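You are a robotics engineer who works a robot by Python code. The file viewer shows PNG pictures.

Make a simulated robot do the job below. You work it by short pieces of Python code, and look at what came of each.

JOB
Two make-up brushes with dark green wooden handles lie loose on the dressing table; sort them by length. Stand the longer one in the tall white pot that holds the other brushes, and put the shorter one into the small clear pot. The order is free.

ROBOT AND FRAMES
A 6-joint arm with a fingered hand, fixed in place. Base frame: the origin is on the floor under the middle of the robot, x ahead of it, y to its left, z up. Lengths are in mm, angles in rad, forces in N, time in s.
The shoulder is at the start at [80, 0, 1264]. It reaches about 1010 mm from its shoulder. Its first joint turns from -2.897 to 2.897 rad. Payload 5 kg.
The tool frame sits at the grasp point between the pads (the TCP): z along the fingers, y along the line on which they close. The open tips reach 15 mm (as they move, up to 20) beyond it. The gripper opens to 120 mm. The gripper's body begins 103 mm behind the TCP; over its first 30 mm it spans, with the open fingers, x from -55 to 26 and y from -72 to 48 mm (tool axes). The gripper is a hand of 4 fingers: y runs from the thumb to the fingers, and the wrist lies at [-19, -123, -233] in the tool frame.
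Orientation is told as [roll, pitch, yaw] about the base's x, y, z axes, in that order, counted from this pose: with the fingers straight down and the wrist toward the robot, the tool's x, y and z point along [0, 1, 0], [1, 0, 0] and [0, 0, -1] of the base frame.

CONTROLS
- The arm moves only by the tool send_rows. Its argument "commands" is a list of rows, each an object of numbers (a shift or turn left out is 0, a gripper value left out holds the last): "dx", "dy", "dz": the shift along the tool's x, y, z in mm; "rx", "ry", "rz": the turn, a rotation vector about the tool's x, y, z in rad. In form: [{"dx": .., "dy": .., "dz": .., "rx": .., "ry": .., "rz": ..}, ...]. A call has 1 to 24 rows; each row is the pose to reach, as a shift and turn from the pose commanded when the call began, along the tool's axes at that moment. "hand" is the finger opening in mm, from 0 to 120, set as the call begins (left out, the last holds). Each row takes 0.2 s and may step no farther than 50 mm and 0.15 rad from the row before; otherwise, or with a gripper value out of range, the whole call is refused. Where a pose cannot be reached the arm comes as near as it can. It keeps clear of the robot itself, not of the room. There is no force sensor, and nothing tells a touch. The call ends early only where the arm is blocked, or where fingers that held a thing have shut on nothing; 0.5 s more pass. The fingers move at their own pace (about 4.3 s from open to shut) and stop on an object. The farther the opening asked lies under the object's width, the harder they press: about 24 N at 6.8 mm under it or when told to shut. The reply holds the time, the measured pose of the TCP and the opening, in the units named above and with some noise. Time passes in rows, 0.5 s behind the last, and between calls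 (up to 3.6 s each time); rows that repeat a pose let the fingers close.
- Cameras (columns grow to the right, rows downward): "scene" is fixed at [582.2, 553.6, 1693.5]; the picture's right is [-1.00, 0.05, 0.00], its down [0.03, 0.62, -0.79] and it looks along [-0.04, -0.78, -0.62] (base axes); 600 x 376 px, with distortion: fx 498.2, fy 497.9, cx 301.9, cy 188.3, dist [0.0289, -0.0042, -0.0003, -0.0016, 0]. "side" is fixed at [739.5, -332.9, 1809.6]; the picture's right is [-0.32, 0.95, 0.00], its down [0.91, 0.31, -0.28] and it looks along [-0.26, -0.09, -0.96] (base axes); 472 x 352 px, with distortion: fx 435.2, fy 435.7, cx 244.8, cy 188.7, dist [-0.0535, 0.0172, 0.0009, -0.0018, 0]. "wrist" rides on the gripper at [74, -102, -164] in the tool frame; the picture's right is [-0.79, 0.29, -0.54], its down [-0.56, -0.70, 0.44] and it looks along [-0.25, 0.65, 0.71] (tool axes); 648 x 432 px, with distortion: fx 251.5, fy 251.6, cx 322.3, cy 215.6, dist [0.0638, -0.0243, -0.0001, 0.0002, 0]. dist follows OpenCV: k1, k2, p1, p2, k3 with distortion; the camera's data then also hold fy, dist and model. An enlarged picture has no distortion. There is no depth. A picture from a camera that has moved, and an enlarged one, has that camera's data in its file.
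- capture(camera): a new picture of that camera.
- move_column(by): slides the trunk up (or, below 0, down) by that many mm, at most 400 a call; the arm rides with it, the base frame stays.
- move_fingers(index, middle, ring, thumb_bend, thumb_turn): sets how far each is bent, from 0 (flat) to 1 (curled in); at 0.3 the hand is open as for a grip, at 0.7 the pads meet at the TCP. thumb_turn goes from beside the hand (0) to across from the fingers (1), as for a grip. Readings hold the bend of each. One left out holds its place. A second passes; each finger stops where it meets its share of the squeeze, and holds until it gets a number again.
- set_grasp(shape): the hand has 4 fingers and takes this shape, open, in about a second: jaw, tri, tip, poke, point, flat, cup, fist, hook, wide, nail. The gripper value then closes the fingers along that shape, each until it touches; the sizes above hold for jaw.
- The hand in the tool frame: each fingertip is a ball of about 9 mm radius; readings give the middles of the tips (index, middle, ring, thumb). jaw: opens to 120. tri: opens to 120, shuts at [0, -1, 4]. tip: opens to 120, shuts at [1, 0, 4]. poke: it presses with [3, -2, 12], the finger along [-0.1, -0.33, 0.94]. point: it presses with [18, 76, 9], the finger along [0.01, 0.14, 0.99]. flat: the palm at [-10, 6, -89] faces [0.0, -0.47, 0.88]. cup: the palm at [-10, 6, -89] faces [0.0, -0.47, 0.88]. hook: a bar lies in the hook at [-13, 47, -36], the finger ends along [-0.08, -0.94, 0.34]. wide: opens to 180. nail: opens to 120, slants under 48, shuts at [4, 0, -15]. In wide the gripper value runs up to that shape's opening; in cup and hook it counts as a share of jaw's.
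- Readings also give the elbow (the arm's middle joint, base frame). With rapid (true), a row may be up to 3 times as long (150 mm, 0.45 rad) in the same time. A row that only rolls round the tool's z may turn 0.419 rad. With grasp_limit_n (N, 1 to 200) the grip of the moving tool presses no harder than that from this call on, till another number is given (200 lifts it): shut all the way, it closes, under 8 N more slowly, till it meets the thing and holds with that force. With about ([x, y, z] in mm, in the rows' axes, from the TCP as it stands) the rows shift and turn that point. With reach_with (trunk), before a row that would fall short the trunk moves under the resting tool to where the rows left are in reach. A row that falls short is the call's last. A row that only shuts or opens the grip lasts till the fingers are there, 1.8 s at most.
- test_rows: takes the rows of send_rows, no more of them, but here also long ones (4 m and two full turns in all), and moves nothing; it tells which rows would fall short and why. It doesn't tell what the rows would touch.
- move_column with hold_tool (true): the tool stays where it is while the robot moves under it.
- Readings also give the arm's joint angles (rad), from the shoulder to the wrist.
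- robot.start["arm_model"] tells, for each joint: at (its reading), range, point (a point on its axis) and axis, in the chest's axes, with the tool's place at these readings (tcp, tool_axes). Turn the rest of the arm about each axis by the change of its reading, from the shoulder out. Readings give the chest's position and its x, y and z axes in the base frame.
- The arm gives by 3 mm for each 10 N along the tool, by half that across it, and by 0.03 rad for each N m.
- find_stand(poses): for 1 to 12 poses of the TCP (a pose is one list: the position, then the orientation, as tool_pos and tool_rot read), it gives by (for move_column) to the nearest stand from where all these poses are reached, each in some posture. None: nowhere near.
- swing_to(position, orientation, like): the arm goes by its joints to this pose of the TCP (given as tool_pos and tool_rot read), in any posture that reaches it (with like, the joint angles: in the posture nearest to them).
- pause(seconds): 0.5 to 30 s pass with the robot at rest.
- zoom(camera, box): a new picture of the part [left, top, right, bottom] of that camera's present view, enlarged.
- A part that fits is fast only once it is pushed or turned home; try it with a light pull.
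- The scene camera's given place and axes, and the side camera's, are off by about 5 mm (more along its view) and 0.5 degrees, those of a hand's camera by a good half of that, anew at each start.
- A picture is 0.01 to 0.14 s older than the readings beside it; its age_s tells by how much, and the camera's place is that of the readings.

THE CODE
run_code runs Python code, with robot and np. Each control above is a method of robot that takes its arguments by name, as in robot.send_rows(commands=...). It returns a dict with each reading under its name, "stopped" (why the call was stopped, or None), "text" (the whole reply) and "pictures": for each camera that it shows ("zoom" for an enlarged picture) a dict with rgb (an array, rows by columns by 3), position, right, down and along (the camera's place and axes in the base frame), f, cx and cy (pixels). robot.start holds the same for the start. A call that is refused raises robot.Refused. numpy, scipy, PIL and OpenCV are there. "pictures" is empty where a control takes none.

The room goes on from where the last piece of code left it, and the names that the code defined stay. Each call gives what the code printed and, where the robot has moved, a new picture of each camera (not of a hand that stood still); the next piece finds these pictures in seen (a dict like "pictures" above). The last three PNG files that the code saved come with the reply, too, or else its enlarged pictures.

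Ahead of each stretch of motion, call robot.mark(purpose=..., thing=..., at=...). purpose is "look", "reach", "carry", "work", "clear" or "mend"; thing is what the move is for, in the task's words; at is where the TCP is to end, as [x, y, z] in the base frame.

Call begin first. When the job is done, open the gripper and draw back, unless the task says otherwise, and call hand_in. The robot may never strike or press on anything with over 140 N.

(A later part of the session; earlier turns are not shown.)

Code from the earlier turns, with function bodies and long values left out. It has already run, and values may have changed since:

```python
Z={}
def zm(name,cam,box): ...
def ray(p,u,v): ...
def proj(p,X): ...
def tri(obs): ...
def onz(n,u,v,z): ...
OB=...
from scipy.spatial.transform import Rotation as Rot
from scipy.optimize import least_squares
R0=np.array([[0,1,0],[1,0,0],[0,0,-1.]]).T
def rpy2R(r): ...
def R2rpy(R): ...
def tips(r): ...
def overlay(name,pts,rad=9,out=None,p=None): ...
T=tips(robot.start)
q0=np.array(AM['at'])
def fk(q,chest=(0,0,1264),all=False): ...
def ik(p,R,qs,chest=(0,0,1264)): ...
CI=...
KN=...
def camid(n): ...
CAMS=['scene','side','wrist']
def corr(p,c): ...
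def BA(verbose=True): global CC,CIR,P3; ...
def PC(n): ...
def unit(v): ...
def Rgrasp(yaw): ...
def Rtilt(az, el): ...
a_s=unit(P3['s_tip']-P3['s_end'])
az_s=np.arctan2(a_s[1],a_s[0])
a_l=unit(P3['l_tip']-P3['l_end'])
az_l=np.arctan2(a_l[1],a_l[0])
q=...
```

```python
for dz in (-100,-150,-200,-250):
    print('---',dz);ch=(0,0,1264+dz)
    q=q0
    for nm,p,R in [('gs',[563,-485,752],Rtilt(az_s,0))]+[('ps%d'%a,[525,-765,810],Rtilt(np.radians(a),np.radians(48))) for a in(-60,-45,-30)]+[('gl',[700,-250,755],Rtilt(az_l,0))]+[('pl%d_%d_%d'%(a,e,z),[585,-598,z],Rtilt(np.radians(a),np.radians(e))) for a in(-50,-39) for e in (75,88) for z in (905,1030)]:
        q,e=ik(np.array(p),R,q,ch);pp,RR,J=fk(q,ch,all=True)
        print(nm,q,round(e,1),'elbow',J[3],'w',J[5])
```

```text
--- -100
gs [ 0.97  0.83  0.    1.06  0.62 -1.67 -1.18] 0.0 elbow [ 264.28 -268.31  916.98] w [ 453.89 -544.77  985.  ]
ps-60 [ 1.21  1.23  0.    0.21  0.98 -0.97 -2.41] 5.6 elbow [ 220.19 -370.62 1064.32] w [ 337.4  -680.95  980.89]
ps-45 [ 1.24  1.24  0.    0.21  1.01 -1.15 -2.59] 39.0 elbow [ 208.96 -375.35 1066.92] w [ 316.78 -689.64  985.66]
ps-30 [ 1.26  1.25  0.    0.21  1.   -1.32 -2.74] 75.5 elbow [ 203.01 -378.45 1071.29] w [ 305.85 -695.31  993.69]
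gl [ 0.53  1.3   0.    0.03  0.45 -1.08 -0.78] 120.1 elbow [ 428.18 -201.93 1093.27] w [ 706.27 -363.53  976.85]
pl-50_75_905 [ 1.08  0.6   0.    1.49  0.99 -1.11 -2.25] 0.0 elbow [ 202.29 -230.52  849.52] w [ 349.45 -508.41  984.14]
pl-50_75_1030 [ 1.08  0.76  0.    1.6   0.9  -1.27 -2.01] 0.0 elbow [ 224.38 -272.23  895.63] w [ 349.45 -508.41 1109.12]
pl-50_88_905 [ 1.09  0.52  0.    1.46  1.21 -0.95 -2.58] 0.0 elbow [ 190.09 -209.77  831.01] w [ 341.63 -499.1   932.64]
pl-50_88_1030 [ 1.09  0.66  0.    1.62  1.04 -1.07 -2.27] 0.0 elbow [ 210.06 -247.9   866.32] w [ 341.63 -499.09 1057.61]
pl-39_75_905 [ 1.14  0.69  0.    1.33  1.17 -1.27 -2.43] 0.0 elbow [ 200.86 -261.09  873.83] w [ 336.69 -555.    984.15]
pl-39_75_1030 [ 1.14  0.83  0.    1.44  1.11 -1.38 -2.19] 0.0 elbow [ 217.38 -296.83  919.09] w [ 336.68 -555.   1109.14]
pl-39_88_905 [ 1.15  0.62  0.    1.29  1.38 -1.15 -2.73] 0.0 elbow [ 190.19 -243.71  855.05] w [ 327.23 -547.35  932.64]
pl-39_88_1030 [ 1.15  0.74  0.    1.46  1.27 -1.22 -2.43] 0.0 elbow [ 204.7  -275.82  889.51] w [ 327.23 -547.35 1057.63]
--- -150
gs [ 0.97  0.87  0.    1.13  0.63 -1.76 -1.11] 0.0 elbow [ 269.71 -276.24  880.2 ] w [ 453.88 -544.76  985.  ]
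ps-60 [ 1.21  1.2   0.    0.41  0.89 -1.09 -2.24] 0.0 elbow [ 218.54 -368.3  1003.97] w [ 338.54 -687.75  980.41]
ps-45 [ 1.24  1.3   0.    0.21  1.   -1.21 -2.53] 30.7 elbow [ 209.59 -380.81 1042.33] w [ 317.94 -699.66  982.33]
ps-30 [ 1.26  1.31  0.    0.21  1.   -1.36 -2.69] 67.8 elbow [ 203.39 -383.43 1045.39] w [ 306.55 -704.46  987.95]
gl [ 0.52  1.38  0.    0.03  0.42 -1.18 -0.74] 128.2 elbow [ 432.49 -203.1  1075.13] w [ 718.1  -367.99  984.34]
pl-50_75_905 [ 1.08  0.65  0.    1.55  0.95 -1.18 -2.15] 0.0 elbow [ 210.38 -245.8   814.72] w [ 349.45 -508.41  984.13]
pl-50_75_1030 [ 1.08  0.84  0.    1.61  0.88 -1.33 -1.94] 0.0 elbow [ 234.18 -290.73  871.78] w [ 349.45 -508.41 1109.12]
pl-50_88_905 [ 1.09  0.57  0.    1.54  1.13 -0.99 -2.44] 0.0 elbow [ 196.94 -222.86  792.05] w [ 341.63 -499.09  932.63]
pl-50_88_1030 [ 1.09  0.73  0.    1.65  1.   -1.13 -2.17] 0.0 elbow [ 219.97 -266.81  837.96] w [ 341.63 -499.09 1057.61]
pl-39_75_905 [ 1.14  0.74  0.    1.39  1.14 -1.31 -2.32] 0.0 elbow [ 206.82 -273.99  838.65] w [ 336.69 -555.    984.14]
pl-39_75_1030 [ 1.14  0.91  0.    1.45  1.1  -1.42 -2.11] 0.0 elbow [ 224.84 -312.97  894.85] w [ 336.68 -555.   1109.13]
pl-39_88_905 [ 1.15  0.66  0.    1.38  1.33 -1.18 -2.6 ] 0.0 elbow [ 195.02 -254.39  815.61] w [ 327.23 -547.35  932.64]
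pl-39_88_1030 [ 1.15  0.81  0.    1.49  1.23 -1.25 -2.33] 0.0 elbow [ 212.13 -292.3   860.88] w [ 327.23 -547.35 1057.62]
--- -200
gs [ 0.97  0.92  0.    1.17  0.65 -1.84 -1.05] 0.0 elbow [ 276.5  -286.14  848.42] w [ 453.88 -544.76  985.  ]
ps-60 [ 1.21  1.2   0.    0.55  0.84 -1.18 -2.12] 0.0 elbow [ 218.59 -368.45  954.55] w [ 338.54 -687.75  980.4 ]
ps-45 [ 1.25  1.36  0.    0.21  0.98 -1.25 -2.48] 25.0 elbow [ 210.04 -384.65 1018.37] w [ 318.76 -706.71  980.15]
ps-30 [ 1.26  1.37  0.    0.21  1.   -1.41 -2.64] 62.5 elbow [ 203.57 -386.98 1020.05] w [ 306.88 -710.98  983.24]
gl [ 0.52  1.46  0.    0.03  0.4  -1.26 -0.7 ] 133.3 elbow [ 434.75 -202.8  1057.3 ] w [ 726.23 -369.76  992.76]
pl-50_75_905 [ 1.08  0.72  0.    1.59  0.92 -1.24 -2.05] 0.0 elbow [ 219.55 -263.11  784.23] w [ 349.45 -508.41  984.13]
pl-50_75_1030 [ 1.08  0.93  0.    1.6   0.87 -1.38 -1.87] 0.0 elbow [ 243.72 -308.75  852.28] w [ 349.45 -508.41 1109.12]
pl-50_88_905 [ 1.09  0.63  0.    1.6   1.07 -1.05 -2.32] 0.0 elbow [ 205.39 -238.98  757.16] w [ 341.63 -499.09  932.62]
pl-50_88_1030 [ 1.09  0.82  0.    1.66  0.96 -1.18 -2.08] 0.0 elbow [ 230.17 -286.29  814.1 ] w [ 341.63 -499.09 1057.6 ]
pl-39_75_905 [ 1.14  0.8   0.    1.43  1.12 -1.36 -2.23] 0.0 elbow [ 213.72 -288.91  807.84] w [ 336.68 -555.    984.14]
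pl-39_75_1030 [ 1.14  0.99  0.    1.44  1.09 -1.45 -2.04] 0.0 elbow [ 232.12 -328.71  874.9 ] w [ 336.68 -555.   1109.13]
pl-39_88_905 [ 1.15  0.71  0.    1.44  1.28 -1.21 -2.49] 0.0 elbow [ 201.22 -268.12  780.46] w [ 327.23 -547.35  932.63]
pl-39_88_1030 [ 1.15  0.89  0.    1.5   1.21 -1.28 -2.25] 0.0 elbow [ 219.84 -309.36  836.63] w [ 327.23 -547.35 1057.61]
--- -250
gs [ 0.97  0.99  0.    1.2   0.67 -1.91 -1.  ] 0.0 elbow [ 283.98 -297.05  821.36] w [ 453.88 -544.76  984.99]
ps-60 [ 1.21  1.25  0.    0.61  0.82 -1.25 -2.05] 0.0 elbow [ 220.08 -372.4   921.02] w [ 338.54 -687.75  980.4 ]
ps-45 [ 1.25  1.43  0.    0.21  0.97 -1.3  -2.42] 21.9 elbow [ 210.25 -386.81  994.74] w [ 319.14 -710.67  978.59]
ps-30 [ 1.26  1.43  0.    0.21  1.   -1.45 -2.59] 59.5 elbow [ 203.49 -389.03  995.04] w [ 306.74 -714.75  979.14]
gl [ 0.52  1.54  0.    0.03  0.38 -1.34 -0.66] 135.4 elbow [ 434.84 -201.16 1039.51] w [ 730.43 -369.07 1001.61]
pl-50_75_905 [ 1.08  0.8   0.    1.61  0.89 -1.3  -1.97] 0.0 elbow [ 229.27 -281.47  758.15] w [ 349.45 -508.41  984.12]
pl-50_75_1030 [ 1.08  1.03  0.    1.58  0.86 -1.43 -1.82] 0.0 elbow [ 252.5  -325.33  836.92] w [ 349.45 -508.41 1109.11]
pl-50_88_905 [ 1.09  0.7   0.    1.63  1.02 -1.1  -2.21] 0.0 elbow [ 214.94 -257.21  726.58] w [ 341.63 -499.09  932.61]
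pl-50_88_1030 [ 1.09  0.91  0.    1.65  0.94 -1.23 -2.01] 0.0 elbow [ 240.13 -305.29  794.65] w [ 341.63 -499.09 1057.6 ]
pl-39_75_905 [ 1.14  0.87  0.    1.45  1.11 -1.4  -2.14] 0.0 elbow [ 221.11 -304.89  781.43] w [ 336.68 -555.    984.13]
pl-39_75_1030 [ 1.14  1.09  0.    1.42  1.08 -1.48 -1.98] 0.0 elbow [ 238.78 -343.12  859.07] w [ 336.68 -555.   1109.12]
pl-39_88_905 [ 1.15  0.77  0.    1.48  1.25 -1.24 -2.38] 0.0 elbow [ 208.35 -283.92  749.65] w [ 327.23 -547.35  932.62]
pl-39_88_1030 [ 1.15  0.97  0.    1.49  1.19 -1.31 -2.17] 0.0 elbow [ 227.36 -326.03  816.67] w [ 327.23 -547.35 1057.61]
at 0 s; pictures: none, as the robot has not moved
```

```python
from scipy.spatial.transform import Slerp
from scipy.interpolate import CubicSpline, PchipInterpolator
def bez(P,t):
    P=[np.array(p,float) for p in P]
    while len(P)>1: P=[a*(1-t)+b*t for a,b in zip(P[:-1],P[1:])]
    return P[0]
def sl(Ra,Rb,t): return Rot.from_rotvec(Rot.from_matrix(Rb@Ra.T).as_rotvec()*t).as_matrix()@Ra
def ease(t): t=np.clip(t,0,1); return t*t*(3-2*t)
def chk(poses,ch,qs=None):
    q=q0 if qs is None else np.array(qs)
    for p,R in poses:
        q,e=ik(p,R,q,ch);pp,RR,J=fk(q,ch,all=True)
        print(p,q,round(e,1),'elb',J[3].round(),'w',J[5].round(),'cam',(pp+RR@[74,-102,-164]).round())
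ch=(0,0,1264-160)
Rs=Rtilt(az_s,0)
N=18
path=[(bez([[354.5,-620.6,910],[420,-490,890],[540,-465,880],[562,-482,810]],ease(i/N)),sl(R0,Rs,ease(i/N))) for i in range(1,N+1)]
chk(path,ch)
print()
chk([(np.array([700,-250,z]),Rtilt(az_l,0)) for z in (900,820,750)],ch)
print(robot.find_stand(poses=[[563,-485,750]+list(R2rpy(Rs)),[525,-770,810]+list(R2rpy(Rtilt(np.radians(-63),np.radians(46)))),[700,-250,750]+list(R2rpy(Rtilt(az_l,0))),[585,-598,905]+list(R2rpy(Rtilt(np.radians(-42),np.radians(85))))])['text'])
```

```text
[ 356.26 -617.13  909.47] [ 1.33  1.08  0.    1.22  0.71 -2.01 -0.93] 2.4 elb [ 168. -366.  945.] w [ 234. -638. 1141.] cam [ 255. -545. 1072.]
[ 361.42 -607.53  907.97] [ 1.32  1.06  0.    1.25  0.71 -2.01 -0.92] 6.8 elb [ 171. -362.  938.] w [ 239. -632. 1137.] cam [ 260. -538. 1068.]
[ 369.89 -593.29  905.69] [ 1.31  1.03  0.    1.29  0.72 -2.01 -0.9 ] 12.6 elb [ 176. -356.  928.] w [ 248. -621. 1132.] cam [ 269. -528. 1063.]
[ 381.6  -576.07  902.77] [ 1.28  1.    0.    1.34  0.73 -2.01 -0.88] 18.3 elb [ 183. -348.  916.] w [ 260. -608. 1125.] cam [ 280. -514. 1056.]
[ 396.36 -557.54  899.28] [ 1.25  0.97  0.    1.39  0.74 -2.01 -0.86] 22.7 elb [ 191. -339.  905.] w [ 275. -592. 1119.] cam [ 294. -499. 1050.]
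[ 413.78 -539.21  895.24] [ 1.22  0.94  0.    1.44  0.74 -2.01 -0.84] 24.9 elb [ 201. -330.  895.] w [ 292. -577. 1113.] cam [ 310. -483. 1044.]
[ 433.22 -522.29  890.57] [ 1.18  0.92  0.    1.46  0.73 -2.01 -0.83] 24.5 elb [ 213. -321.  888.] w [ 313. -563. 1108.] cam [ 328. -468. 1039.]
[ 453.82 -507.69  885.12] [ 1.14  0.91  0.    1.47  0.73 -2.01 -0.82] 21.6 elb [ 225. -313.  884.] w [ 335. -550. 1105.] cam [ 346. -456. 1035.]
[ 474.56 -495.95  878.75] [ 1.1   0.91  0.    1.47  0.71 -2.01 -0.83] 16.4 elb [ 237. -306.  883.] w [ 357. -541. 1102.] cam [ 365. -445. 1032.]
[ 494.41 -487.26  871.35] [ 1.06  0.91  0.    1.45  0.7  -2.01 -0.84] 9.3 elb [ 248. -301.  884.] w [ 378. -533. 1099.] cam [ 382. -438. 1029.]
[ 512.4  -481.51  862.9 ] [ 1.03  0.91  0.    1.43  0.69 -2.01 -0.85] 1.0 elb [ 258. -296.  886.] w [ 397. -529. 1095.] cam [ 397. -433. 1026.]
[ 527.79 -478.36  853.57] [ 1.01  0.92  0.    1.39  0.68 -1.98 -0.88] 0.0 elb [ 265. -293.  888.] w [ 414. -528. 1087.] cam [ 410. -432. 1018.]
[ 540.12 -477.29  843.68] [ 0.99  0.92  0.    1.34  0.67 -1.95 -0.91] 0.0 elb [ 271. -291.  889.] w [ 427. -530. 1077.] cam [ 422. -434. 1008.]
[ 549.29 -477.7   833.78] [ 0.98  0.93  0.    1.3   0.66 -1.93 -0.95] 0.0 elb [ 274. -289.  891.] w [ 438. -533. 1067.] cam [ 430. -437.  998.]
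[ 555.56 -478.94  824.6 ] [ 0.97  0.93  0.    1.26  0.66 -1.91 -0.98] 0.0 elb [ 277. -289.  892.] w [ 445. -536. 1058.] cam [ 436. -441.  989.]
[ 559.4  -480.4   816.99] [ 0.97  0.93  0.    1.23  0.66 -1.89 -1.  ] 0.0 elb [ 278. -288.  893.] w [ 450. -539. 1050.] cam [ 439. -444.  981.]
[ 561.39 -481.56  811.86] [ 0.97  0.93  0.    1.21  0.66 -1.88 -1.02] 0.0 elb [ 278. -288.  893.] w [ 452. -541. 1045.] cam [ 441. -446.  976.]
[ 562. -482.  810.] [ 0.97  0.93  0.    1.2   0.66 -1.87 -1.03] 0.0 elb [ 279. -288.  893.] w [ 453. -542. 1043.] cam [ 441. -447.  974.]

[ 700 -250  900] [ 0.51  0.89  0.    1.63  0.35 -1.93 -0.33] 0.0 elb [ 378. -165.  879.] w [ 578. -276. 1133.] cam [ 594. -181. 1064.]
[ 700 -250  820] [ 0.51  0.75  0.    1.62  0.33 -1.8  -0.39] 0.0 elb [ 348. -148.  834.] w [ 578. -276. 1053.] cam [ 594. -181.  984.]
[ 700 -250  750] [ 0.51  0.65  0.    1.58  0.33 -1.66 -0.43] 0.0 elb [ 323. -134.  804.] w [ 578. -276.  983.] cam [ 594. -181.  914.]
by: None
at 0 s; pictures: scene, wrist, side
```

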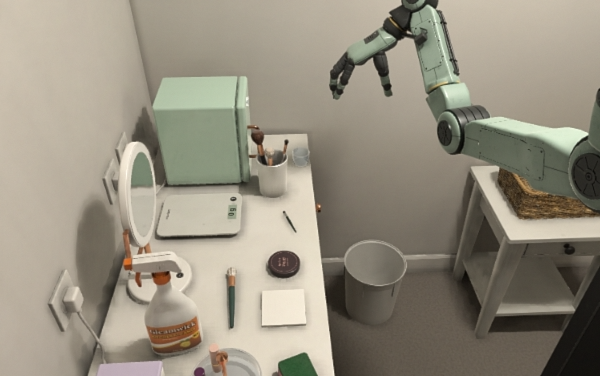

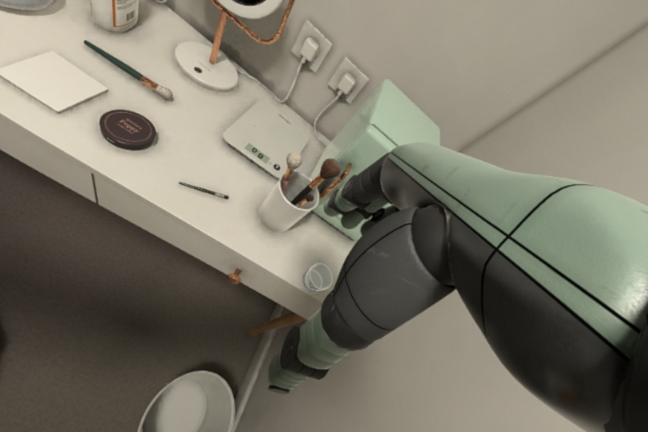

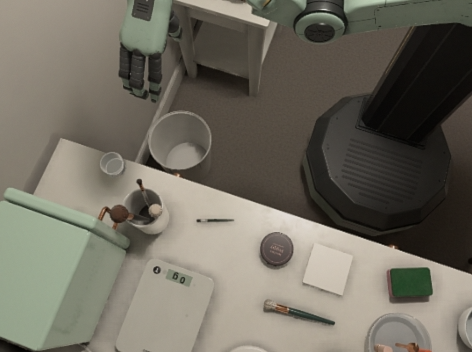

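```python
def fs(*ps): 
    return robot.find_stand(poses=[[float(v) for v in list(p)+list(R2rpy(R))] for p,R in ps])['text']
rad=np.radians
print('gs',fs(([563,-485,750],Rs)))
print('gl',fs(([700,-250,750],Rtilt(az_l,0))))
for a in(-42,-50): print('pl',a,fs(([585,-598,905],Rtilt(rad(a),rad(85)))))
for a in(-60,-65,-70,-75):
  for e in (45,55):
    print('ps',a,e,fs(([523,-768,812],Rtilt(rad(a),rad(e)))),ik(np.array([523,-768,812]),Rtilt(rad(a),rad(e)),q0,ch))
```

```text
gs by: -200.0
gl by: -100.0
pl -42 by: -200.0
pl -50 by: -100.0
ps -60 45 by: None (array([ 1.21,  1.32,  0.  ,  0.21,  0.9 , -1.06, -2.27]), np.float64(3.0856642221643087))
ps -60 55 by: None (array([ 1.22,  1.07,  0.  ,  0.66,  0.92, -1.09, -2.25]), np.float64(7.568920316443041e-13))
ps -65 45 by: None (array([ 1.2 ,  1.19,  0.  ,  0.51,  0.79, -1.1 , -2.06]), np.float64(3.28002741943804e-13))
ps -65 55 by: -300.0 (array([ 1.2 ,  1.01,  0.  ,  0.79,  0.83, -1.06, -2.11]), np.float64(2.435703637760419e-13))
ps -70 45 by: None (array([ 1.18,  1.11,  0.  ,  0.66,  0.71, -1.09, -1.91]), np.float64(1.2765637139160998e-13))
ps -70 55 by: -300.0 (array([ 1.18,  0.97,  0.  ,  0.88,  0.74, -1.02, -1.99]), np.float64(4.602504041147956e-12))
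ps -75 45 by: None (array([ 1.16,  1.07,  0.  ,  0.76,  0.62, -1.07, -1.78]), np.float64(1.3404118377773341e-12))
ps -75 55 by: -300.0 (array([ 1.15,  0.93,  0.  ,  0.95,  0.64, -0.98, -1.86]), np.float64(2.4908416635362017e-13))
at 0 s; pictures: scene, wrist, side
```

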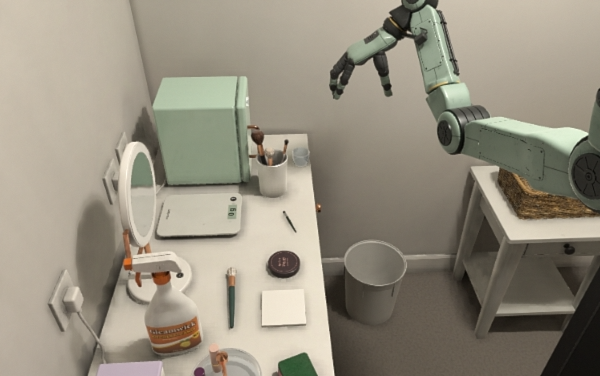

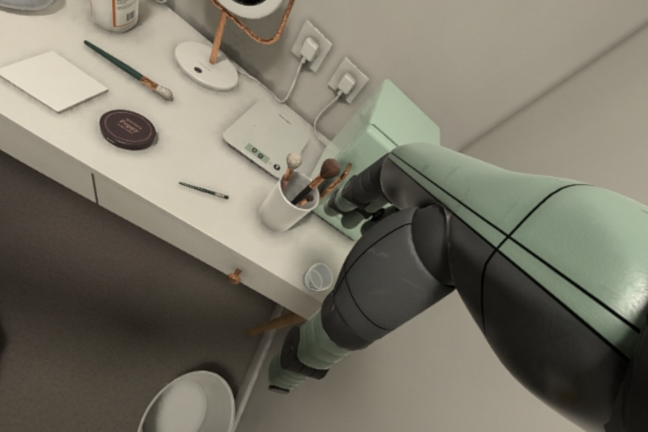

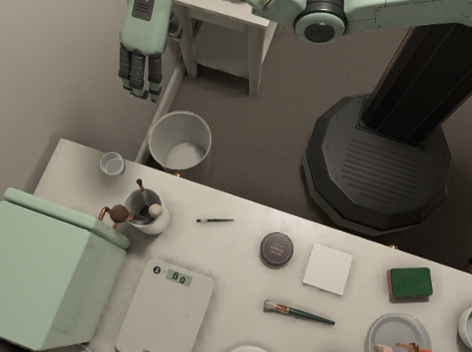

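```python
CMD=[np.array([354.5,-620.6,1070.3]),R0.copy()]
def rows(poses,base=None):
    p0,Rb=base or CMD;out=[]
    for p,R in poses:
        d=Rb.T@(np.array(p,float)-p0);r=Rot.from_matrix(Rb.T@R).as_rotvec()
        out.append(dict(zip(['dx','dy','dz','rx','ry','rz'],[float(v) for v in np.r_[d,r]])))
    return out
def tr(poses): return robot.test_rows(commands=rows(poses))
r=tr([([563,-485,750],Rs)]);print({k:v for k,v in r.items() if k!='pictures'})
for dz in (160,200,250):
  for a,e in((-60,55),(-65,45),(-65,55),(-70,45),(-70,50)):
    print(dz,a,e,tr([([563,-485,750],Rs),([523,-768,812+dz],Rtilt(rad(a),rad(e)))])['text'])
```

```text
{'stopped': None, 'text': 'every row is in reach\nfingertips at the last pose, as now bent (base frame): [[624.0, -455.0, 746.0], [633.0, -475.0, 745.0], [640.0, -496.0, 750.0], [498.0, -508.0, 748.0]]', 'every row is in reach': '', 'fingertips at the last pose, as now bent (base frame)': [[624.0, -455.0, 746.0], [633.0, -475.0, 745.0], [640.0, -496.0, 750.0], [498.0, -508.0, 748.0]]}
160 -60 55 every row is in reach
fingertips at the last pose, as now bent (base frame): [[581.0, -733.0, 963.0], [589.0, -744.0, 981.0], [593.0, -752.0, 1002.0], [464.0, -804.0, 971.0]]
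160 -65 45 every row is in reach
fingertips at the last pose, as now bent (base frame): [[583.0, -737.0, 964.0], [591.0, -751.0, 978.0], [596.0, -762.0, 998.0], [461.0, -799.0, 971.0]]
160 -65 55 every row is in reach
fingertips at the last pose, as now bent (base frame): [[584.0, -738.0, 963.0], [591.0, -750.0, 981.0], [594.0, -758.0, 1002.0], [461.0, -799.0, 971.0]]
160 -70 45 every row is in reach
fingertips at the last pose, as now bent (base frame): [[586.0, -742.0, 964.0], [592.0, -757.0, 978.0], [596.0, -768.0, 998.0], [459.0, -793.0, 971.0]]
160 -70 50 every row is in reach
fingertips at the last pose, as now bent (base frame): [[586.0, -743.0, 963.0], [592.0, -757.0, 980.0], [596.0, -766.0, 1000.0], [459.0, -793.0, 971.0]]
200 -60 55 every row is in reach
fingertips at the last pose, as now bent (base frame): [[581.0, -733.0, 1003.0], [589.0, -744.0, 1021.0], [593.0, -752.0, 1042.0], [464.0, -804.0, 1011.0]]
200 -65 45 every row is in reach
fingertips at the last pose, as now bent (base frame): [[583.0, -737.0, 1004.0], [591.0, -751.0, 1018.0], [596.0, -762.0, 1038.0], [461.0, -799.0, 1011.0]]
200 -65 55 every row is in reach
fingertips at the last pose, as now bent (base frame): [[584.0, -738.0, 1003.0], [591.0, -750.0, 1021.0], [594.0, -758.0, 1042.0], [461.0, -799.0, 1011.0]]
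200 -70 45 every row is in reach
fingertips at the last pose, as now bent (base frame): [[586.0, -742.0, 1004.0], [592.0, -757.0, 1018.0], [596.0, -768.0, 1038.0], [459.0, -793.0, 1011.0]]
200 -70 50 every row is in reach
fingertips at the last pose, as now bent (base frame): [[586.0, -743.0, 1003.0], [592.0, -757.0, 1020.0], [596.0, -766.0, 1040.0], [459.0, -793.0, 1011.0]]
250 -60 55 every row is in reach
fingertips at the last pose, as now bent (base frame): [[581.0, -733.0, 1053.0], [589.0, -744.0, 1071.0], [593.0, -752.0, 1092.0], [464.0, -804.0, 1061.0]]
250 -65 45 every row is in reach
fingertips at the last pose, as now bent (base frame): [[583.0, -737.0, 1054.0], [591.0, -751.0, 1068.0], [596.0, -762.0, 1088.0], [461.0, -799.0, 1061.0]]
250 -65 55 every row is in reach
fingertips at the last pose, as now bent (base frame): [[584.0, -738.0, 1053.0], [591.0, -750.0, 1071.0], [594.0, -758.0, 1092.0], [461.0, -799.0, 1061.0]]
250 -70 45 every row is in reach
fingertips at the last pose, as now bent (base frame): [[586.0, -742.0, 1054.0], [592.0, -757.0, 1068.0], [596.0, -768.0, 1088.0], [459.0, -793.0, 1061.0]]
250 -70 50 every row is in reach
fingertips at the last pose, as now bent (base frame): [[586.0, -743.0, 1053.0], [592.0, -757.0, 1070.0], [596.0, -766.0, 1090.0], [459.0, -793.0, 1061.0]]
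at 0 s; pictures: scene, wrist, side
```

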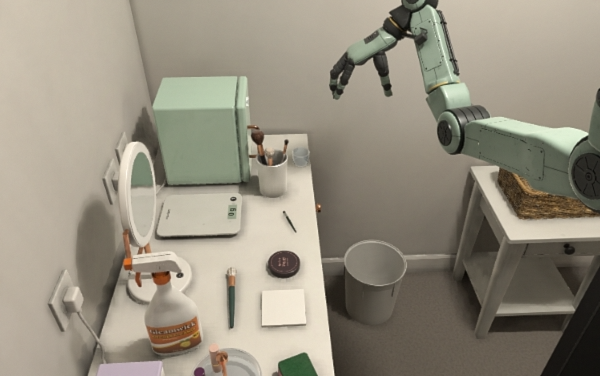

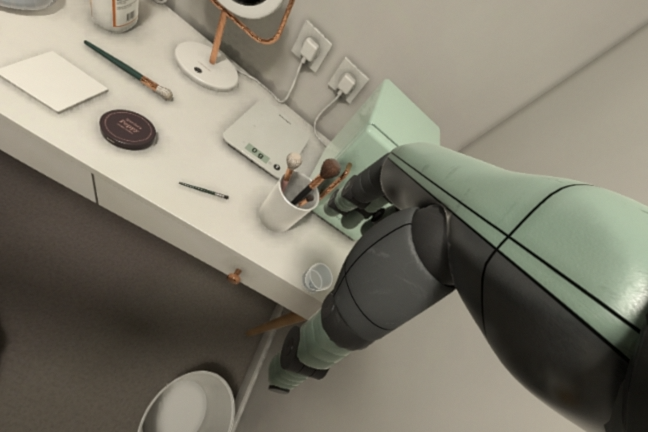

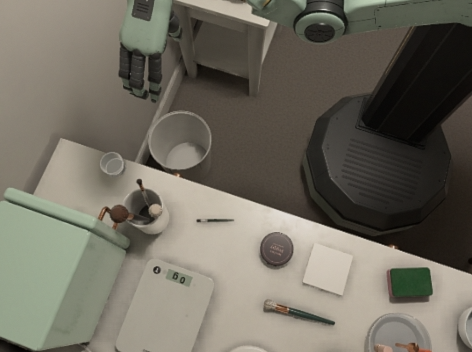

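```python
def show(r):
    print({k:v for k,v in r.items() if k not in('pictures','text','chest axes')})
robot.mark(purpose='reach',thing='shorter make-up brush',at=[564,-487,752])
r=robot.set_grasp(shape='nail');show(r)
r=robot.move_column(by=-180);show(r);LAST=r
```

```text
{'stopped': None, 'time': 0.9, 'tool_pos': [354.8, -621.3, 1070.2], 'tool_rot': [0.002, 0.0, 0.001], 'finger_gap': 116.2, 'shape': 'nail', 'bend': [0.32, 0.9, 0.94, 0.3, 0.97], 'fingertips': [[-0.9, 64.0, 4.6], [-11.8, -4.1, -50.0], [-33.1, -7.8, -63.7], [-0.2, -69.7, 1.6]], 'joint angles': [1.339, 1.082, 0.0, 1.215, 0.703, -2.011, -0.935], 'elbow': [166.5, -367.7, 1107.7], 'trunk travel left (down, up)': [-543.0, 297.0], 'chest position': [0.7, 0.6, 1264.2]}
{'stopped': None, 'time': 3.6, 'tool_pos': [354.6, -620.8, 891.3], 'tool_rot': [0.002, 0.0, 0.001], 'finger_gap': 116.2, 'shape': 'nail', 'bend': [0.32, 0.93, 0.95, 0.3, 0.97], 'fingertips': [[-0.9, 64.0, 4.6], [-12.2, -3.6, -55.1], [-33.2, -7.3, -64.7], [-0.2, -69.7, 1.6]], 'joint angles': [1.339, 1.084, 0.0, 1.211, 0.703, -2.011, -0.935], 'elbow': [167.3, -367.1, 929.0], 'trunk travel left (down, up)': [-363.0, 477.0], 'chest position': [0.1, -0.6, 1083.9]}
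at 4 s; pictures: scene, wrist, side
```

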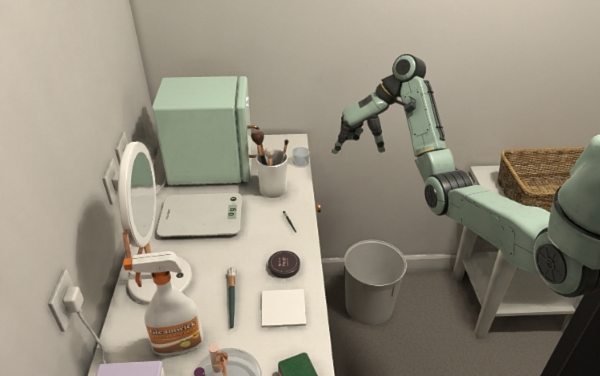

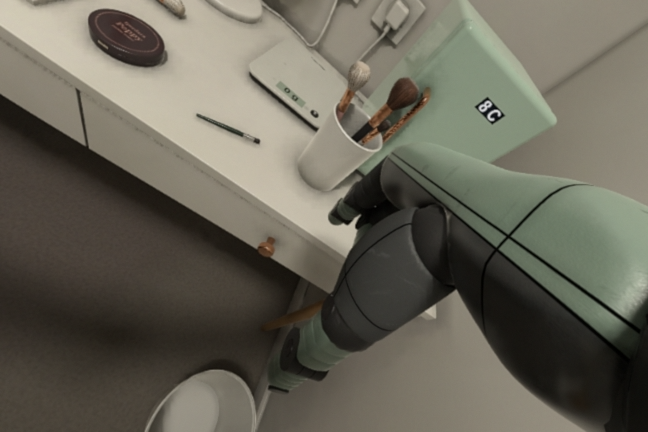

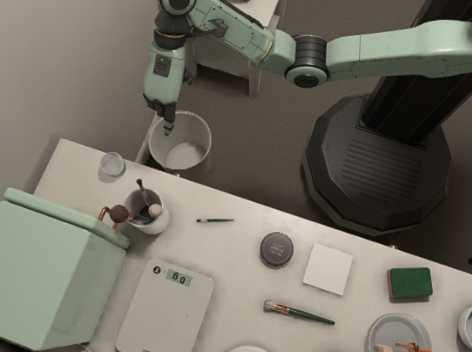

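```python
zm('w1_small','wrist',[185,100,275,160]);
zm('sc_hand1','scene',[315,110,410,170]);
zm('side_hand1','side',[130,90,210,150]);
T1=tips(LAST)
overlay('sc_hand1',T1,p=PC('sc_hand1'),out='sc_hand1.png');overlay('side_hand1',T1,p=PC('side_hand1'),out='side_hand1.png')
S=[P3[k] for k in('s_end','s_fer','s_fer2','s_tip')]
print(proj(PC('w1_small'),np.array(S)))
```

```text
w1_small (436, 648, 3) {'position': array([ 252.8, -547. , 1054.5]), 'right': array([ 0.29, -0.79,  0.54]), 'down': array([-0.7 , -0.56, -0.44]), 'along': array([ 0.65, -0.25, -0.71]), 'f': 1846.8, 'cx': 990.3, 'cy': 836.8, 'age_s': 0.02}
sc_hand1 (377, 600, 3) {'position': array([ 582.2,  553.6, 1693.5]), 'right': array([-1.  ,  0.05,  0.  ]), 'down': array([ 0.03,  0.62, -0.79]), 'along': array([-0.04, -0.78, -0.62]), 'f': 3126.5, 'cx': -80.2, 'cy': 491.3, 'age_s': 0.109}
side_hand1 (351, 472, 3) {'position': array([ 739.5, -332.9, 1809.6]), 'right': array([-0.32,  0.95,  0.  ]), 'down': array([ 0.91,  0.31, -0.28]), 'along': array([-0.26, -0.09, -0.96]), 'f': 2523.1, 'cx': 671.4, 'cy': 575.2, 'age_s': 0.108}
[[ 91.97 109.56]
 [422.98 248.13]
 [499.8  282.09]
 [543.01 299.34]]
at 4 s; pictures: w1_small.png, sc_hand1.png, side_hand1.png
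```

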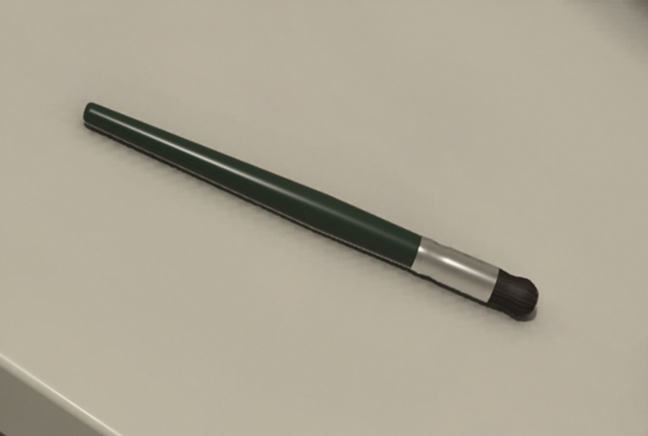

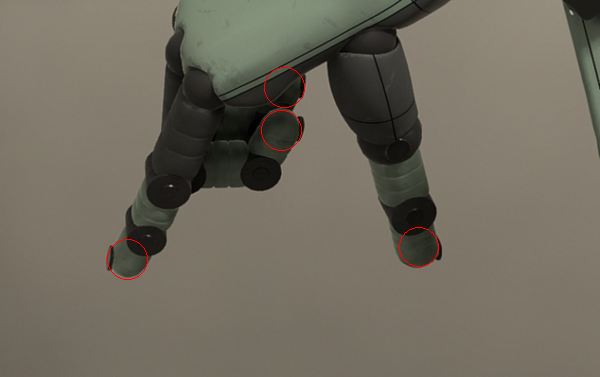

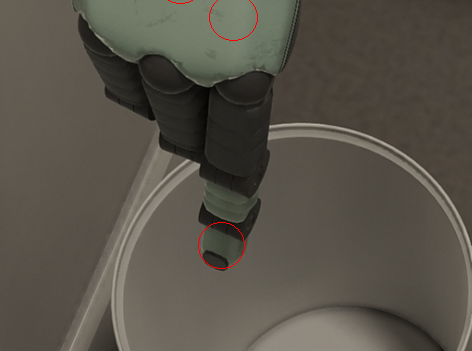

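```python
zm('w1_white','wrist',[260,55,460,195]);
CMD=[np.array([354.5,-620.6,890.6]),R0.copy()];ch=(0,0,1084)
N=18
def bump(t): return np.sin(np.pi*np.clip(t,0,1))
pathA=[]
for i in range(1,N+1):
    t=ease(i/N)
    p=bez([CMD[0],[420,-495,875],[540,-465,860],[562,-483,795]],t)
    R=Rot.from_rotvec(unit([-.75,-.65,0])*.16*bump(t)).as_matrix()@sl(R0,Rs,t)
    pathA.append((p,R))
chk(pathA,ch);print(tr(pathA)['text'])
```

```text
w1_white (436, 648, 3) {'position': array([ 252.8, -547. , 1054.5]), 'right': array([ 0.29, -0.79,  0.54]), 'down': array([-0.7 , -0.56, -0.44]), 'along': array([ 0.65, -0.25, -0.71]), 'f': 802.1, 'cx': 207.0, 'cy': 500.6, 'age_s': 0.02}
[ 356.26 -617.26  890.18] [ 1.34  1.07  0.    1.23  0.71 -2.01 -0.93] 2.0 elb [ 168. -366.  924.] w [ 233. -637. 1122.] cam [ 254. -544. 1053.]
[ 361.42 -608.01  889.  ] [ 1.33  1.05  0.    1.27  0.72 -2.01 -0.92] 4.7 elb [ 170. -361.  915.] w [ 236. -628. 1118.] cam [ 258. -535. 1048.]
[ 369.89 -594.24  887.12] [ 1.31  1.01  0.    1.34  0.73 -2.01 -0.9 ] 7.6 elb [ 173. -354.  902.] w [ 242. -613. 1113.] cam [ 264. -522. 1042.]
[ 381.6  -577.52  884.62] [ 1.29  0.97  0.    1.42  0.75 -2.01 -0.89] 9.2 elb [ 178. -344.  886.] w [ 250. -594. 1108.] cam [ 272. -504. 1035.]
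[ 396.36 -559.41  881.5 ] [ 1.27  0.93  0.    1.5   0.76 -2.01 -0.87] 8.9 elb [ 185. -333.  872.] w [ 261. -574. 1103.] cam [ 282. -484. 1028.]
[ 413.78 -541.36  877.71] [ 1.23  0.89  0.    1.56  0.76 -2.01 -0.86] 6.5 elb [ 194. -322.  860.] w [ 275. -553. 1098.] cam [ 295. -465. 1022.]
[ 433.22 -524.55  873.15] [ 1.19  0.87  0.    1.61  0.75 -2.01 -0.85] 2.6 elb [ 204. -312.  851.] w [ 292. -534. 1095.] cam [ 310. -447. 1017.]
[ 453.82 -509.89  867.73] [ 1.15  0.85  0.    1.63  0.74 -2.   -0.85] 0.0 elb [ 215. -302.  845.] w [ 312. -520. 1090.] cam [ 327. -433. 1012.]
[ 474.56 -497.95  861.33] [ 1.11  0.84  0.    1.63  0.73 -1.98 -0.86] 0.0 elb [ 226. -294.  841.] w [ 333. -511. 1084.] cam [ 345. -424. 1005.]
[ 494.41 -488.97  853.9 ] [ 1.07  0.84  0.    1.61  0.71 -1.97 -0.87] 0.0 elb [ 237. -289.  841.] w [ 355. -506. 1077.] cam [ 364. -419.  998.]
[ 512.4  -482.92  845.51] [ 1.04  0.85  0.    1.56  0.69 -1.95 -0.89] 0.0 elb [ 247. -285.  843.] w [ 376. -506. 1071.] cam [ 382. -418.  992.]
[ 527.79 -479.51  836.36] [ 1.02  0.86  0.    1.5   0.68 -1.94 -0.91] 0.0 elb [ 256. -283.  848.] w [ 396. -509. 1063.] cam [ 398. -420.  986.]
[ 540.12 -478.26  826.78] [ 1.    0.88  0.    1.44  0.67 -1.92 -0.94] 0.0 elb [ 264. -283.  854.] w [ 414. -515. 1056.] cam [ 412. -425.  980.]
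[ 549.29 -478.57  817.32] [ 0.98  0.9   0.    1.37  0.67 -1.91 -0.96] 0.0 elb [ 270. -285.  860.] w [ 428. -523. 1048.] cam [ 423. -431.  974.]
[ 555.56 -479.81  808.64] [ 0.98  0.91  0.    1.3   0.66 -1.9  -0.98] 0.0 elb [ 274. -286.  867.] w [ 439. -530. 1040.] cam [ 432. -437.  969.]
[ 559.4  -481.32  801.51] [ 0.97  0.93  0.    1.25  0.66 -1.89 -1.  ] 0.0 elb [ 277. -288.  872.] w [ 447. -537. 1034.] cam [ 437. -443.  964.]
[ 561.39 -482.53  796.73] [ 0.97  0.94  0.    1.21  0.66 -1.88 -1.02] 0.0 elb [ 279. -289.  875.] w [ 451. -541. 1030.] cam [ 440. -446.  960.]
[ 562. -483.  795.] [ 0.97  0.94  0.    1.2   0.66 -1.88 -1.02] 0.0 elb [ 279. -290.  876.] w [ 453. -543. 1028.] cam [ 441. -448.  959.]
would fall short: row 2, 3, 4, 5, 6 (row 2: joint 5 at its end (1 is at the shoulder); short by 10.0 mm and 0.017 rad; another posture of the arm reaches the last pose; with reach_with the robot looks for a place from which the rows are in reach)
fingertips at the last pose, as now bent (base frame): [[621.0, -462.0, 790.0], [562.0, -496.0, 850.0], [566.0, -517.0, 860.0], [496.0, -507.0, 793.0]]
at 4 s; pictures: scene, wrist, side, w1_white.png
```

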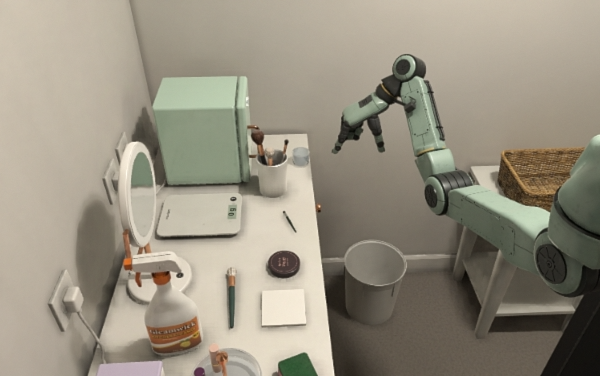

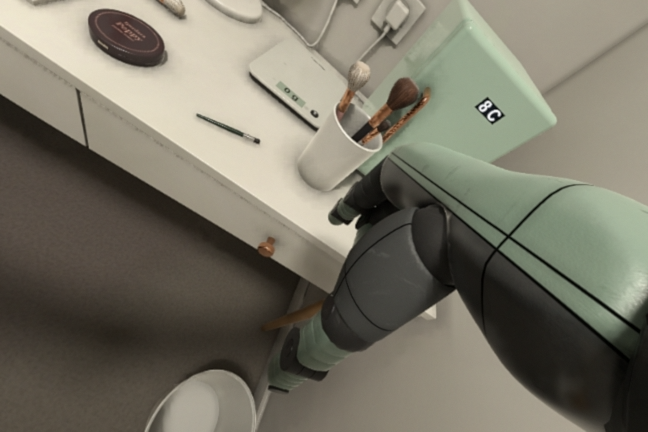

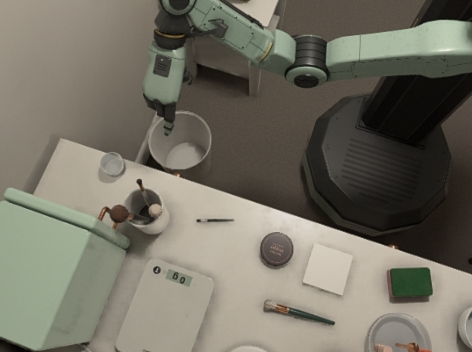

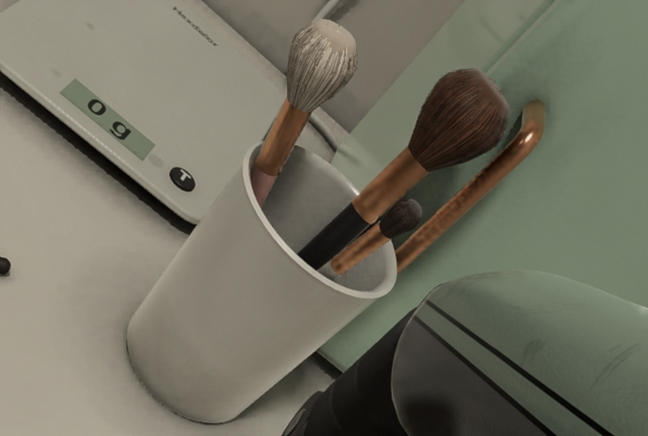

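```python
OB['s_end'].append(('w1_small',86,112));OB['s_fer'].append(('w1_small',418,251));OB['s_fer2'].append(('w1_small',495,285));OB['s_tip'].append(('w1_small',537,304))
OB['T'].append(('w1_white',182,179));OB['dark'].append(('w1_white',405,215))
KN+=[('sc_hand1',128,258,T1[0],3),('sc_hand1',418,249,T1[3],3),('sc_hand1',282,130,T1[1],3),('side_hand1',221,244,T1[0],3)]
def go(poses,**kw):
    global LAST,CMD
    r=robot.send_rows(commands=rows(poses),**kw);LAST=r
    CMD=[np.array(poses[-1][0],float),poses[-1][1].copy()]
    show(r)
    print('cmd',CMD[0],R2rpy(CMD[1]).round(3),'err',np.array(r['tool_pos'])-CMD[0],np.degrees(Rot.from_matrix(rpy2R(r['tool_rot'])@CMD[1].T).as_rotvec()))
    return r
pathA=[]
for i in range(1,N+1):
    t=ease(i/N)
    p=bez([CMD[0],[420,-495,875],[540,-465,860],[563,-485,795]],t)
    R=Rot.from_rotvec(unit([-.75,-.65,0])*.2*(6.75*t*(1-t)**2)).as_matrix()@sl(R0,Rs,t)
    pathA.append((p,R))
t_=tr(pathA)['text'];print(t_)
if t_.startswith('every'): go(pathA,hand=18)
```

```text
every row is in reach
fingertips at the last pose, as now bent (base frame): [[622.0, -464.0, 790.0], [563.0, -498.0, 850.0], [567.0, -519.0, 860.0], [497.0, -509.0, 793.0]]
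{'stopped': None, 'time': 7.6, 'tool_pos': [562.4, -483.3, 792.9], 'tool_rot': [0.003, 0.001, 0.342], 'finger_gap': 17.6, 'shape': 'nail', 'bend': [0.73, 0.93, 0.95, 0.48, 1.0], 'fingertips': [[4.6, 18.1, -14.9], [-10.6, -3.9, -54.9], [-33.2, -7.3, -64.7], [2.9, -19.2, -16.9]], 'joint angles': [0.969, 0.946, 0.0, 1.194, 0.654, -1.876, -1.023], 'elbow': [278.5, -292.0, 877.8], "joints allow a turn about the tool's z of": [2.443, -0.698], 'trunk travel left (down, up)': [-363.0, 477.0], 'chest position': [0.1, -0.6, 1083.9]}
cmd [ 563. -485.  795.] [0.   0.   0.34] err [-0.6  1.7 -2.1] [ 0.14  0.11 -0.13]
at 8 s; pictures: scene, wrist, side
```

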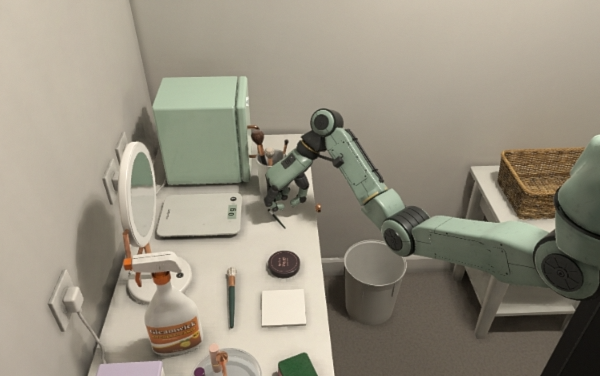

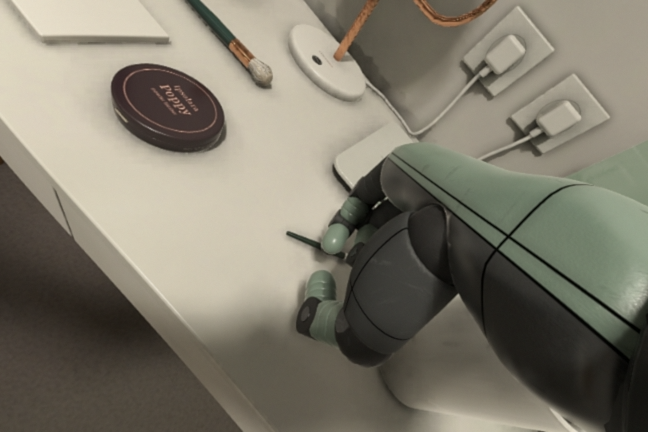

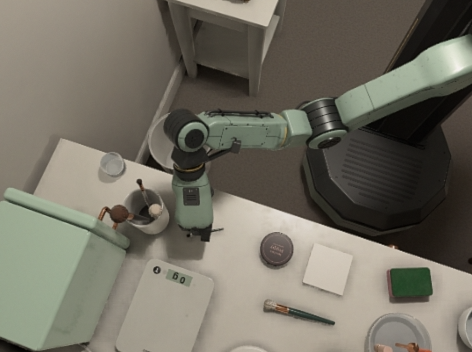

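```python
zm('w2_small','wrist',[265,215,385,305]);
zm('sc_hand2','scene',[245,180,335,240]);
zm('w2_long','wrist',[130,0,350,120]);
T2=tips(LAST);print(T2)
overlay('sc_hand2',T2,p=PC('sc_hand2'),out='sc_hand2.png');overlay('w2_small',T2,p=PC('w2_small'),out='w2_small.png')
for n in('w2_small','sc_hand2'): print(proj(PC(n),np.array(S)),proj(PC(n),T2))
print(proj(PC('w2_long'),np.array([P3[k] for k in('l_fer','l_fer2','io','pad_c1')])))
```

```text
w2_small (436, 648, 3) {'position': array([ 442.1, -450.2,  957.9]), 'right': array([ 0.54, -0.65,  0.54]), 'down': array([-0.47, -0.76, -0.44]), 'along': array([ 0.7 , -0.02, -0.72]), 'f': 1228.5, 'cx': 310.9, 'cy': 3.0, 'age_s': 0.044}
sc_hand2 (377, 600, 3) {'position': array([ 582.2,  553.6, 1693.5]), 'right': array([-1.  ,  0.05,  0.  ]), 'down': array([ 0.03,  0.62, -0.79]), 'along': array([-0.04, -0.78, -0.62]), 'f': 3126.5, 'cx': 374.3, 'cy': 52.1, 'age_s': 0.1}
w2_long (436, 648, 3) {'position': array([ 442.1, -450.2,  957.9]), 'right': array([ 0.54, -0.65,  0.54]), 'down': array([-0.47, -0.76, -0.44]), 'along': array([ 0.7 , -0.02, -0.72]), 'f': 762.3, 'cx': 564.7, 'cy': 655.6, 'age_s': 0.044}
[[ 577.94 -472.93  807.8 ]
 [ 562.39 -494.73  847.77]
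 [ 566.78 -517.19  857.51]
 [ 543.37 -487.05  809.83]]
[[-118.28  107.62]
 [ 206.75  298.2 ]
 [ 282.06  344.46]
 [ 325.06  368.67]] [[352.18 130.42]
 [569.91 207.61]
 [747.6  294.57]
 [300.62 331.94]]
[[336.56 329.45]
 [280.56 232.1 ]
 [267.21 208.45]
 [259.19 194.79]] [[242.94 175.1 ]
 [276.11  70.38]
 [264.13  20.72]
 [321.52 147.94]]
[[307.31 142.9 ]
 [360.63 199.65]
 [549.73 189.56]
 [120.63 126.82]]
at 8 s; pictures: w2_long.png, sc_hand2.png, w2_small.png
```

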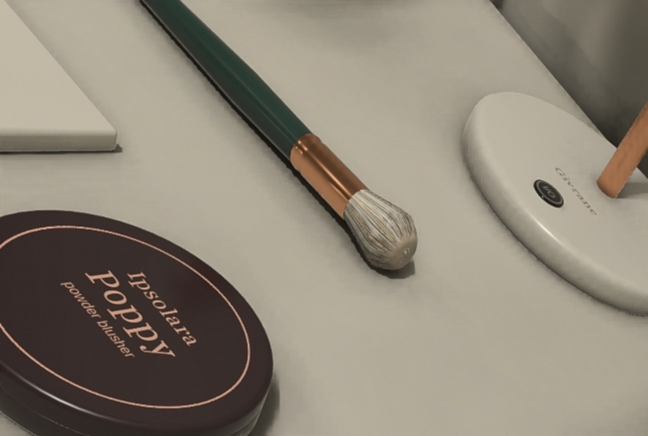

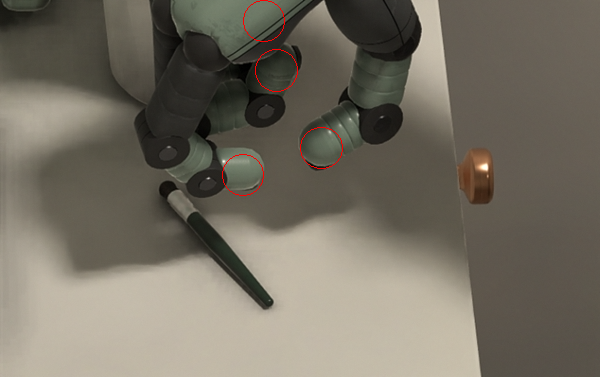

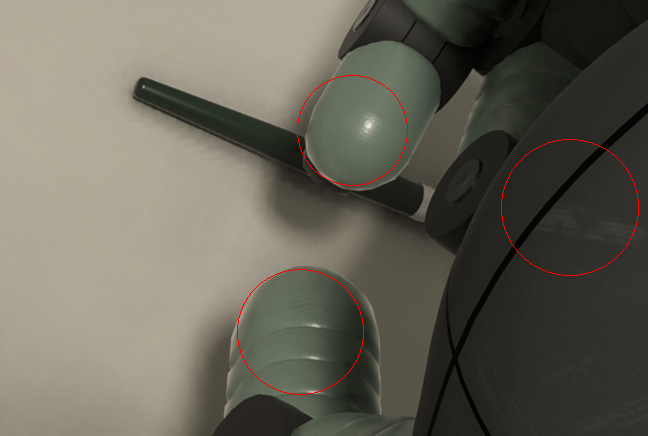

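```python
zm('side_small2','side',[170,205,245,260]);
zm('sc_small2','scene',[250,198,310,236]);
zm('w2_small_b','wrist',[275,215,365,275]);
```

```text
side_small2 (351, 472, 3) {'position': array([ 739.5, -332.9, 1809.6]), 'right': array([-0.32,  0.95,  0.  ]), 'down': array([ 0.91,  0.31, -0.28]), 'along': array([-0.26, -0.09, -0.96]), 'f': 2733.3, 'cx': 470.2, 'cy': -100.0, 'age_s': 0.099}
sc_small2 (377, 600, 3) {'position': array([ 582.2,  553.6, 1693.5]), 'right': array([-1.  ,  0.05,  0.  ]), 'down': array([ 0.03,  0.62, -0.79]), 'along': array([-0.04, -0.78, -0.62]), 'f': 4932.7, 'cx': 516.7, 'cy': -95.8, 'age_s': 0.1}
w2_small_b (436, 648, 3) {'position': array([ 442.1, -450.2,  957.9]), 'right': array([ 0.54, -0.65,  0.54]), 'down': array([-0.47, -0.76, -0.44]), 'along': array([ 0.7 , -0.02, -0.72]), 'f': 1814.9, 'cx': 340.3, 'cy': 6.8, 'age_s': 0.044}
at 8 s; pictures: side_small2.png, sc_small2.png, w2_small_b.png
```

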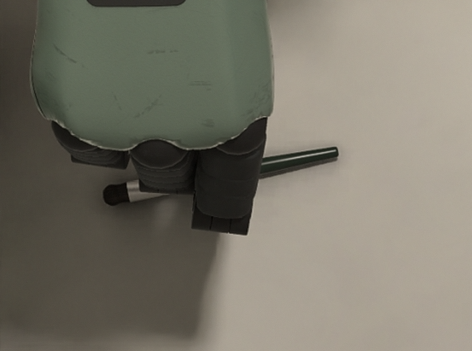

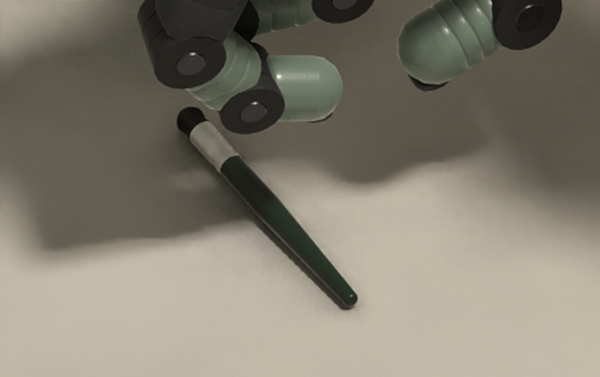

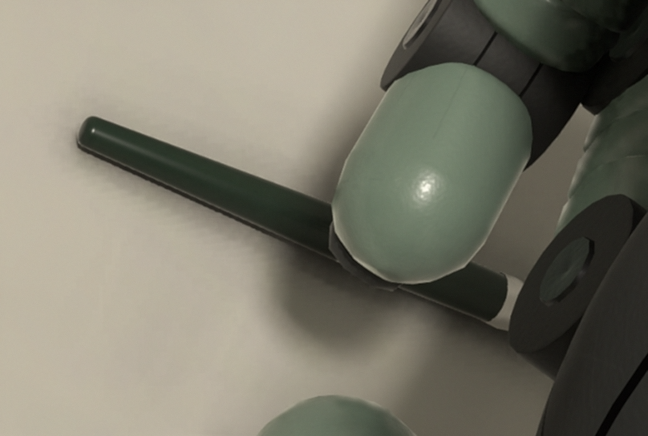

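```python
OB['n_end']=[('side_small2',338,151.5),('sc_small2',351,303),('w2_small_b',82,130)]
OB['n_fer']=[('sc_small2',228,163),('w2_small_b',499,298)]
OB['n_fer2']=[('sc_small2',199,130),('side_small2',128,191.5)]
OB['n_tip']=[('sc_small2',183,111),('side_small2',103,196)]
OB['l_fer'].append(('w2_long',304,149));OB['l_fer2'].append(('w2_long',358,204));OB['io'].append(('w2_long',548,193));OB['pad_c1'].append(('w2_long',116,131))
KN+=[('sc_hand2',242,170,T2[0],3),('sc_hand2',321,145,T2[3],3),('w2_small',360,133,T2[0],5),('w2_small',304,332,T2[3],6)]
BA()
zm('sc_small2b','scene',[250,198,310,236]);
print(np.abs(Z['sc_small2b']['rgb'].astype(int)-Z['sc_small2']['rgb']).max())
```

```text
res s_end w1_small [ 1.1 -0.4]
  res s_fer sc_small [0.95 1.09]
  res s_fer w1_small [ 1.08 -0.42]
  res s_fer2 sc_small [0.56 1.04]
  res s_fer2 w1_small [ 1.07 -0.42]
  res s_tip sc_small [0.31 0.99]
  res s_tip w1_small [ 1.28 -0.6 ]
  res l_fer sc_long [0.51 1.31]
  res l_fer w2_long [ 2.13 -0.74]
  res l_fer2 sc_long [0.34 1.23]
  res l_fer2 w2_long [ 1.99 -0.34]
  res pad_c1 side_long [ 0.79 -0.77]
  res pad_c1 w_long [-0.9   0.63]
  res pad_c1 w2_long [ 2.26 -0.31]
  res io w_mid [-0.94  0.79]
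  res io w2_long [ 1.75 -0.3 ]
  res pad_c2 sc_mid [-1.36 -0.73]
  res pad_c2 w_mid [-1.22  0.88]
  res n_end side_small2 [-1.95  1.41]
  res n_end sc_small2 [-2.49 -4.28]
  res n_end w2_small_b [-6.78  0.07]
  res n_fer sc_small2 [-2.63 -3.84]
  res n_fer w2_small_b [-4.61  0.57]
  known sc_hand [ 0.37 -2.11]
  known sc_hand [ 3.24 -4.08]
  known side_hand [-1.03 -1.06]
  known side_hand [-1.39  0.2 ]
  known w_white [5.94 0.97]
  known w_white [-2.19 -2.65]
  known sc_hand1 [0.49 1.23]
  known sc_hand1 [ 3.11 -2.95]
  known sc_hand1 [ 0.62 -0.49]
  known side_hand1 [0.94 0.73]
  known sc_hand2 [1.86 7.57]
  known sc_hand2 [1.64 5.04]
  known w2_small [-1.83 -0.71]
  known w2_small [4.76 3.79]
cost 262.43717886173727
scene [-2.6   0.37  8.42] [-0.31  0.49  0.06]
side [2.22 2.32 5.51] [-0.18  0.25  0.07]
wrist [-1.74 -2.5   2.26] [-0.23  0.23  0.36]
s_end [ 540.32 -420.73  764.99] [0.65 0.7  0.85]
s_fer [ 562.09 -482.1   766.61] [0.65 0.67 0.84]
s_fer2 [ 567.49 -497.96  766.75] [0.65 0.66 0.84]
s_tip [ 570.74 -506.97  766.89] [0.66 0.66 0.84]
l_end [ 695.28 -123.56  769.85] [0.96 1.08 1.04]
l_fer [ 699.86 -234.18  773.86] [0.85 0.94 0.86]
l_fer2 [ 701.52 -264.35  774.75] [0.85 0.89 0.85]
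l_tip [ 703.35 -293.26  776.68] [0.85 0.9  0.98]
pad_c1 [ 629.22 -222.08  771.07] [0.77 0.93 0.88]
brown [ 636.62 -632.22  938.31] [0.69 0.73 0.85]
white [ 604.46 -567.    928.37] [0.64 0.69 0.83]
dark [ 556.51 -624.61  922.7 ] [0.6  0.62 0.74]
T [ 712.45 -550.86  781.27] [0.81 0.74 0.85]
io [ 824.86 -273.43  779.77] [1.01 0.95 0.86]
pad_c2 [ 532.59 -221.96  771.32] [0.75 0.9  1.03]
pad_c3 [ 629.44 -124.23  771.46] [0.89 1.05 1.05]
n_end [ 571.17 -438.8   770.44] [0.64 0.63 0.97]
n_fer [ 603.99 -493.88  773.46] [0.8  0.78 1.08]
n_fer2 [ 609.39 -508.46  768.21] [0.72 0.95 1.31]
n_tip [ 613.97 -516.92  768.18] [0.73 0.95 1.31]
clear_top [ 509.24 -748.91  799.8    28.54]
clear_bot [ 509.03 -749.07  761.8    25.98]
white_top [ 599.06 -610.1   879.6    44.49]
white_bot [ 599.22 -610.32  764.31   39.63]
sc_small2b (377, 600, 3) {'position': array([ 582.2,  553.6, 1693.5]), 'right': array([-1.  ,  0.05,  0.  ]), 'down': array([ 0.03,  0.62, -0.79]), 'along': array([-0.04, -0.78, -0.62]), 'f': 4932.7, 'cx': 516.7, 'cy': -95.8, 'age_s': 0.1}
5
at 8 s; pictures: sc_small2b.png
```

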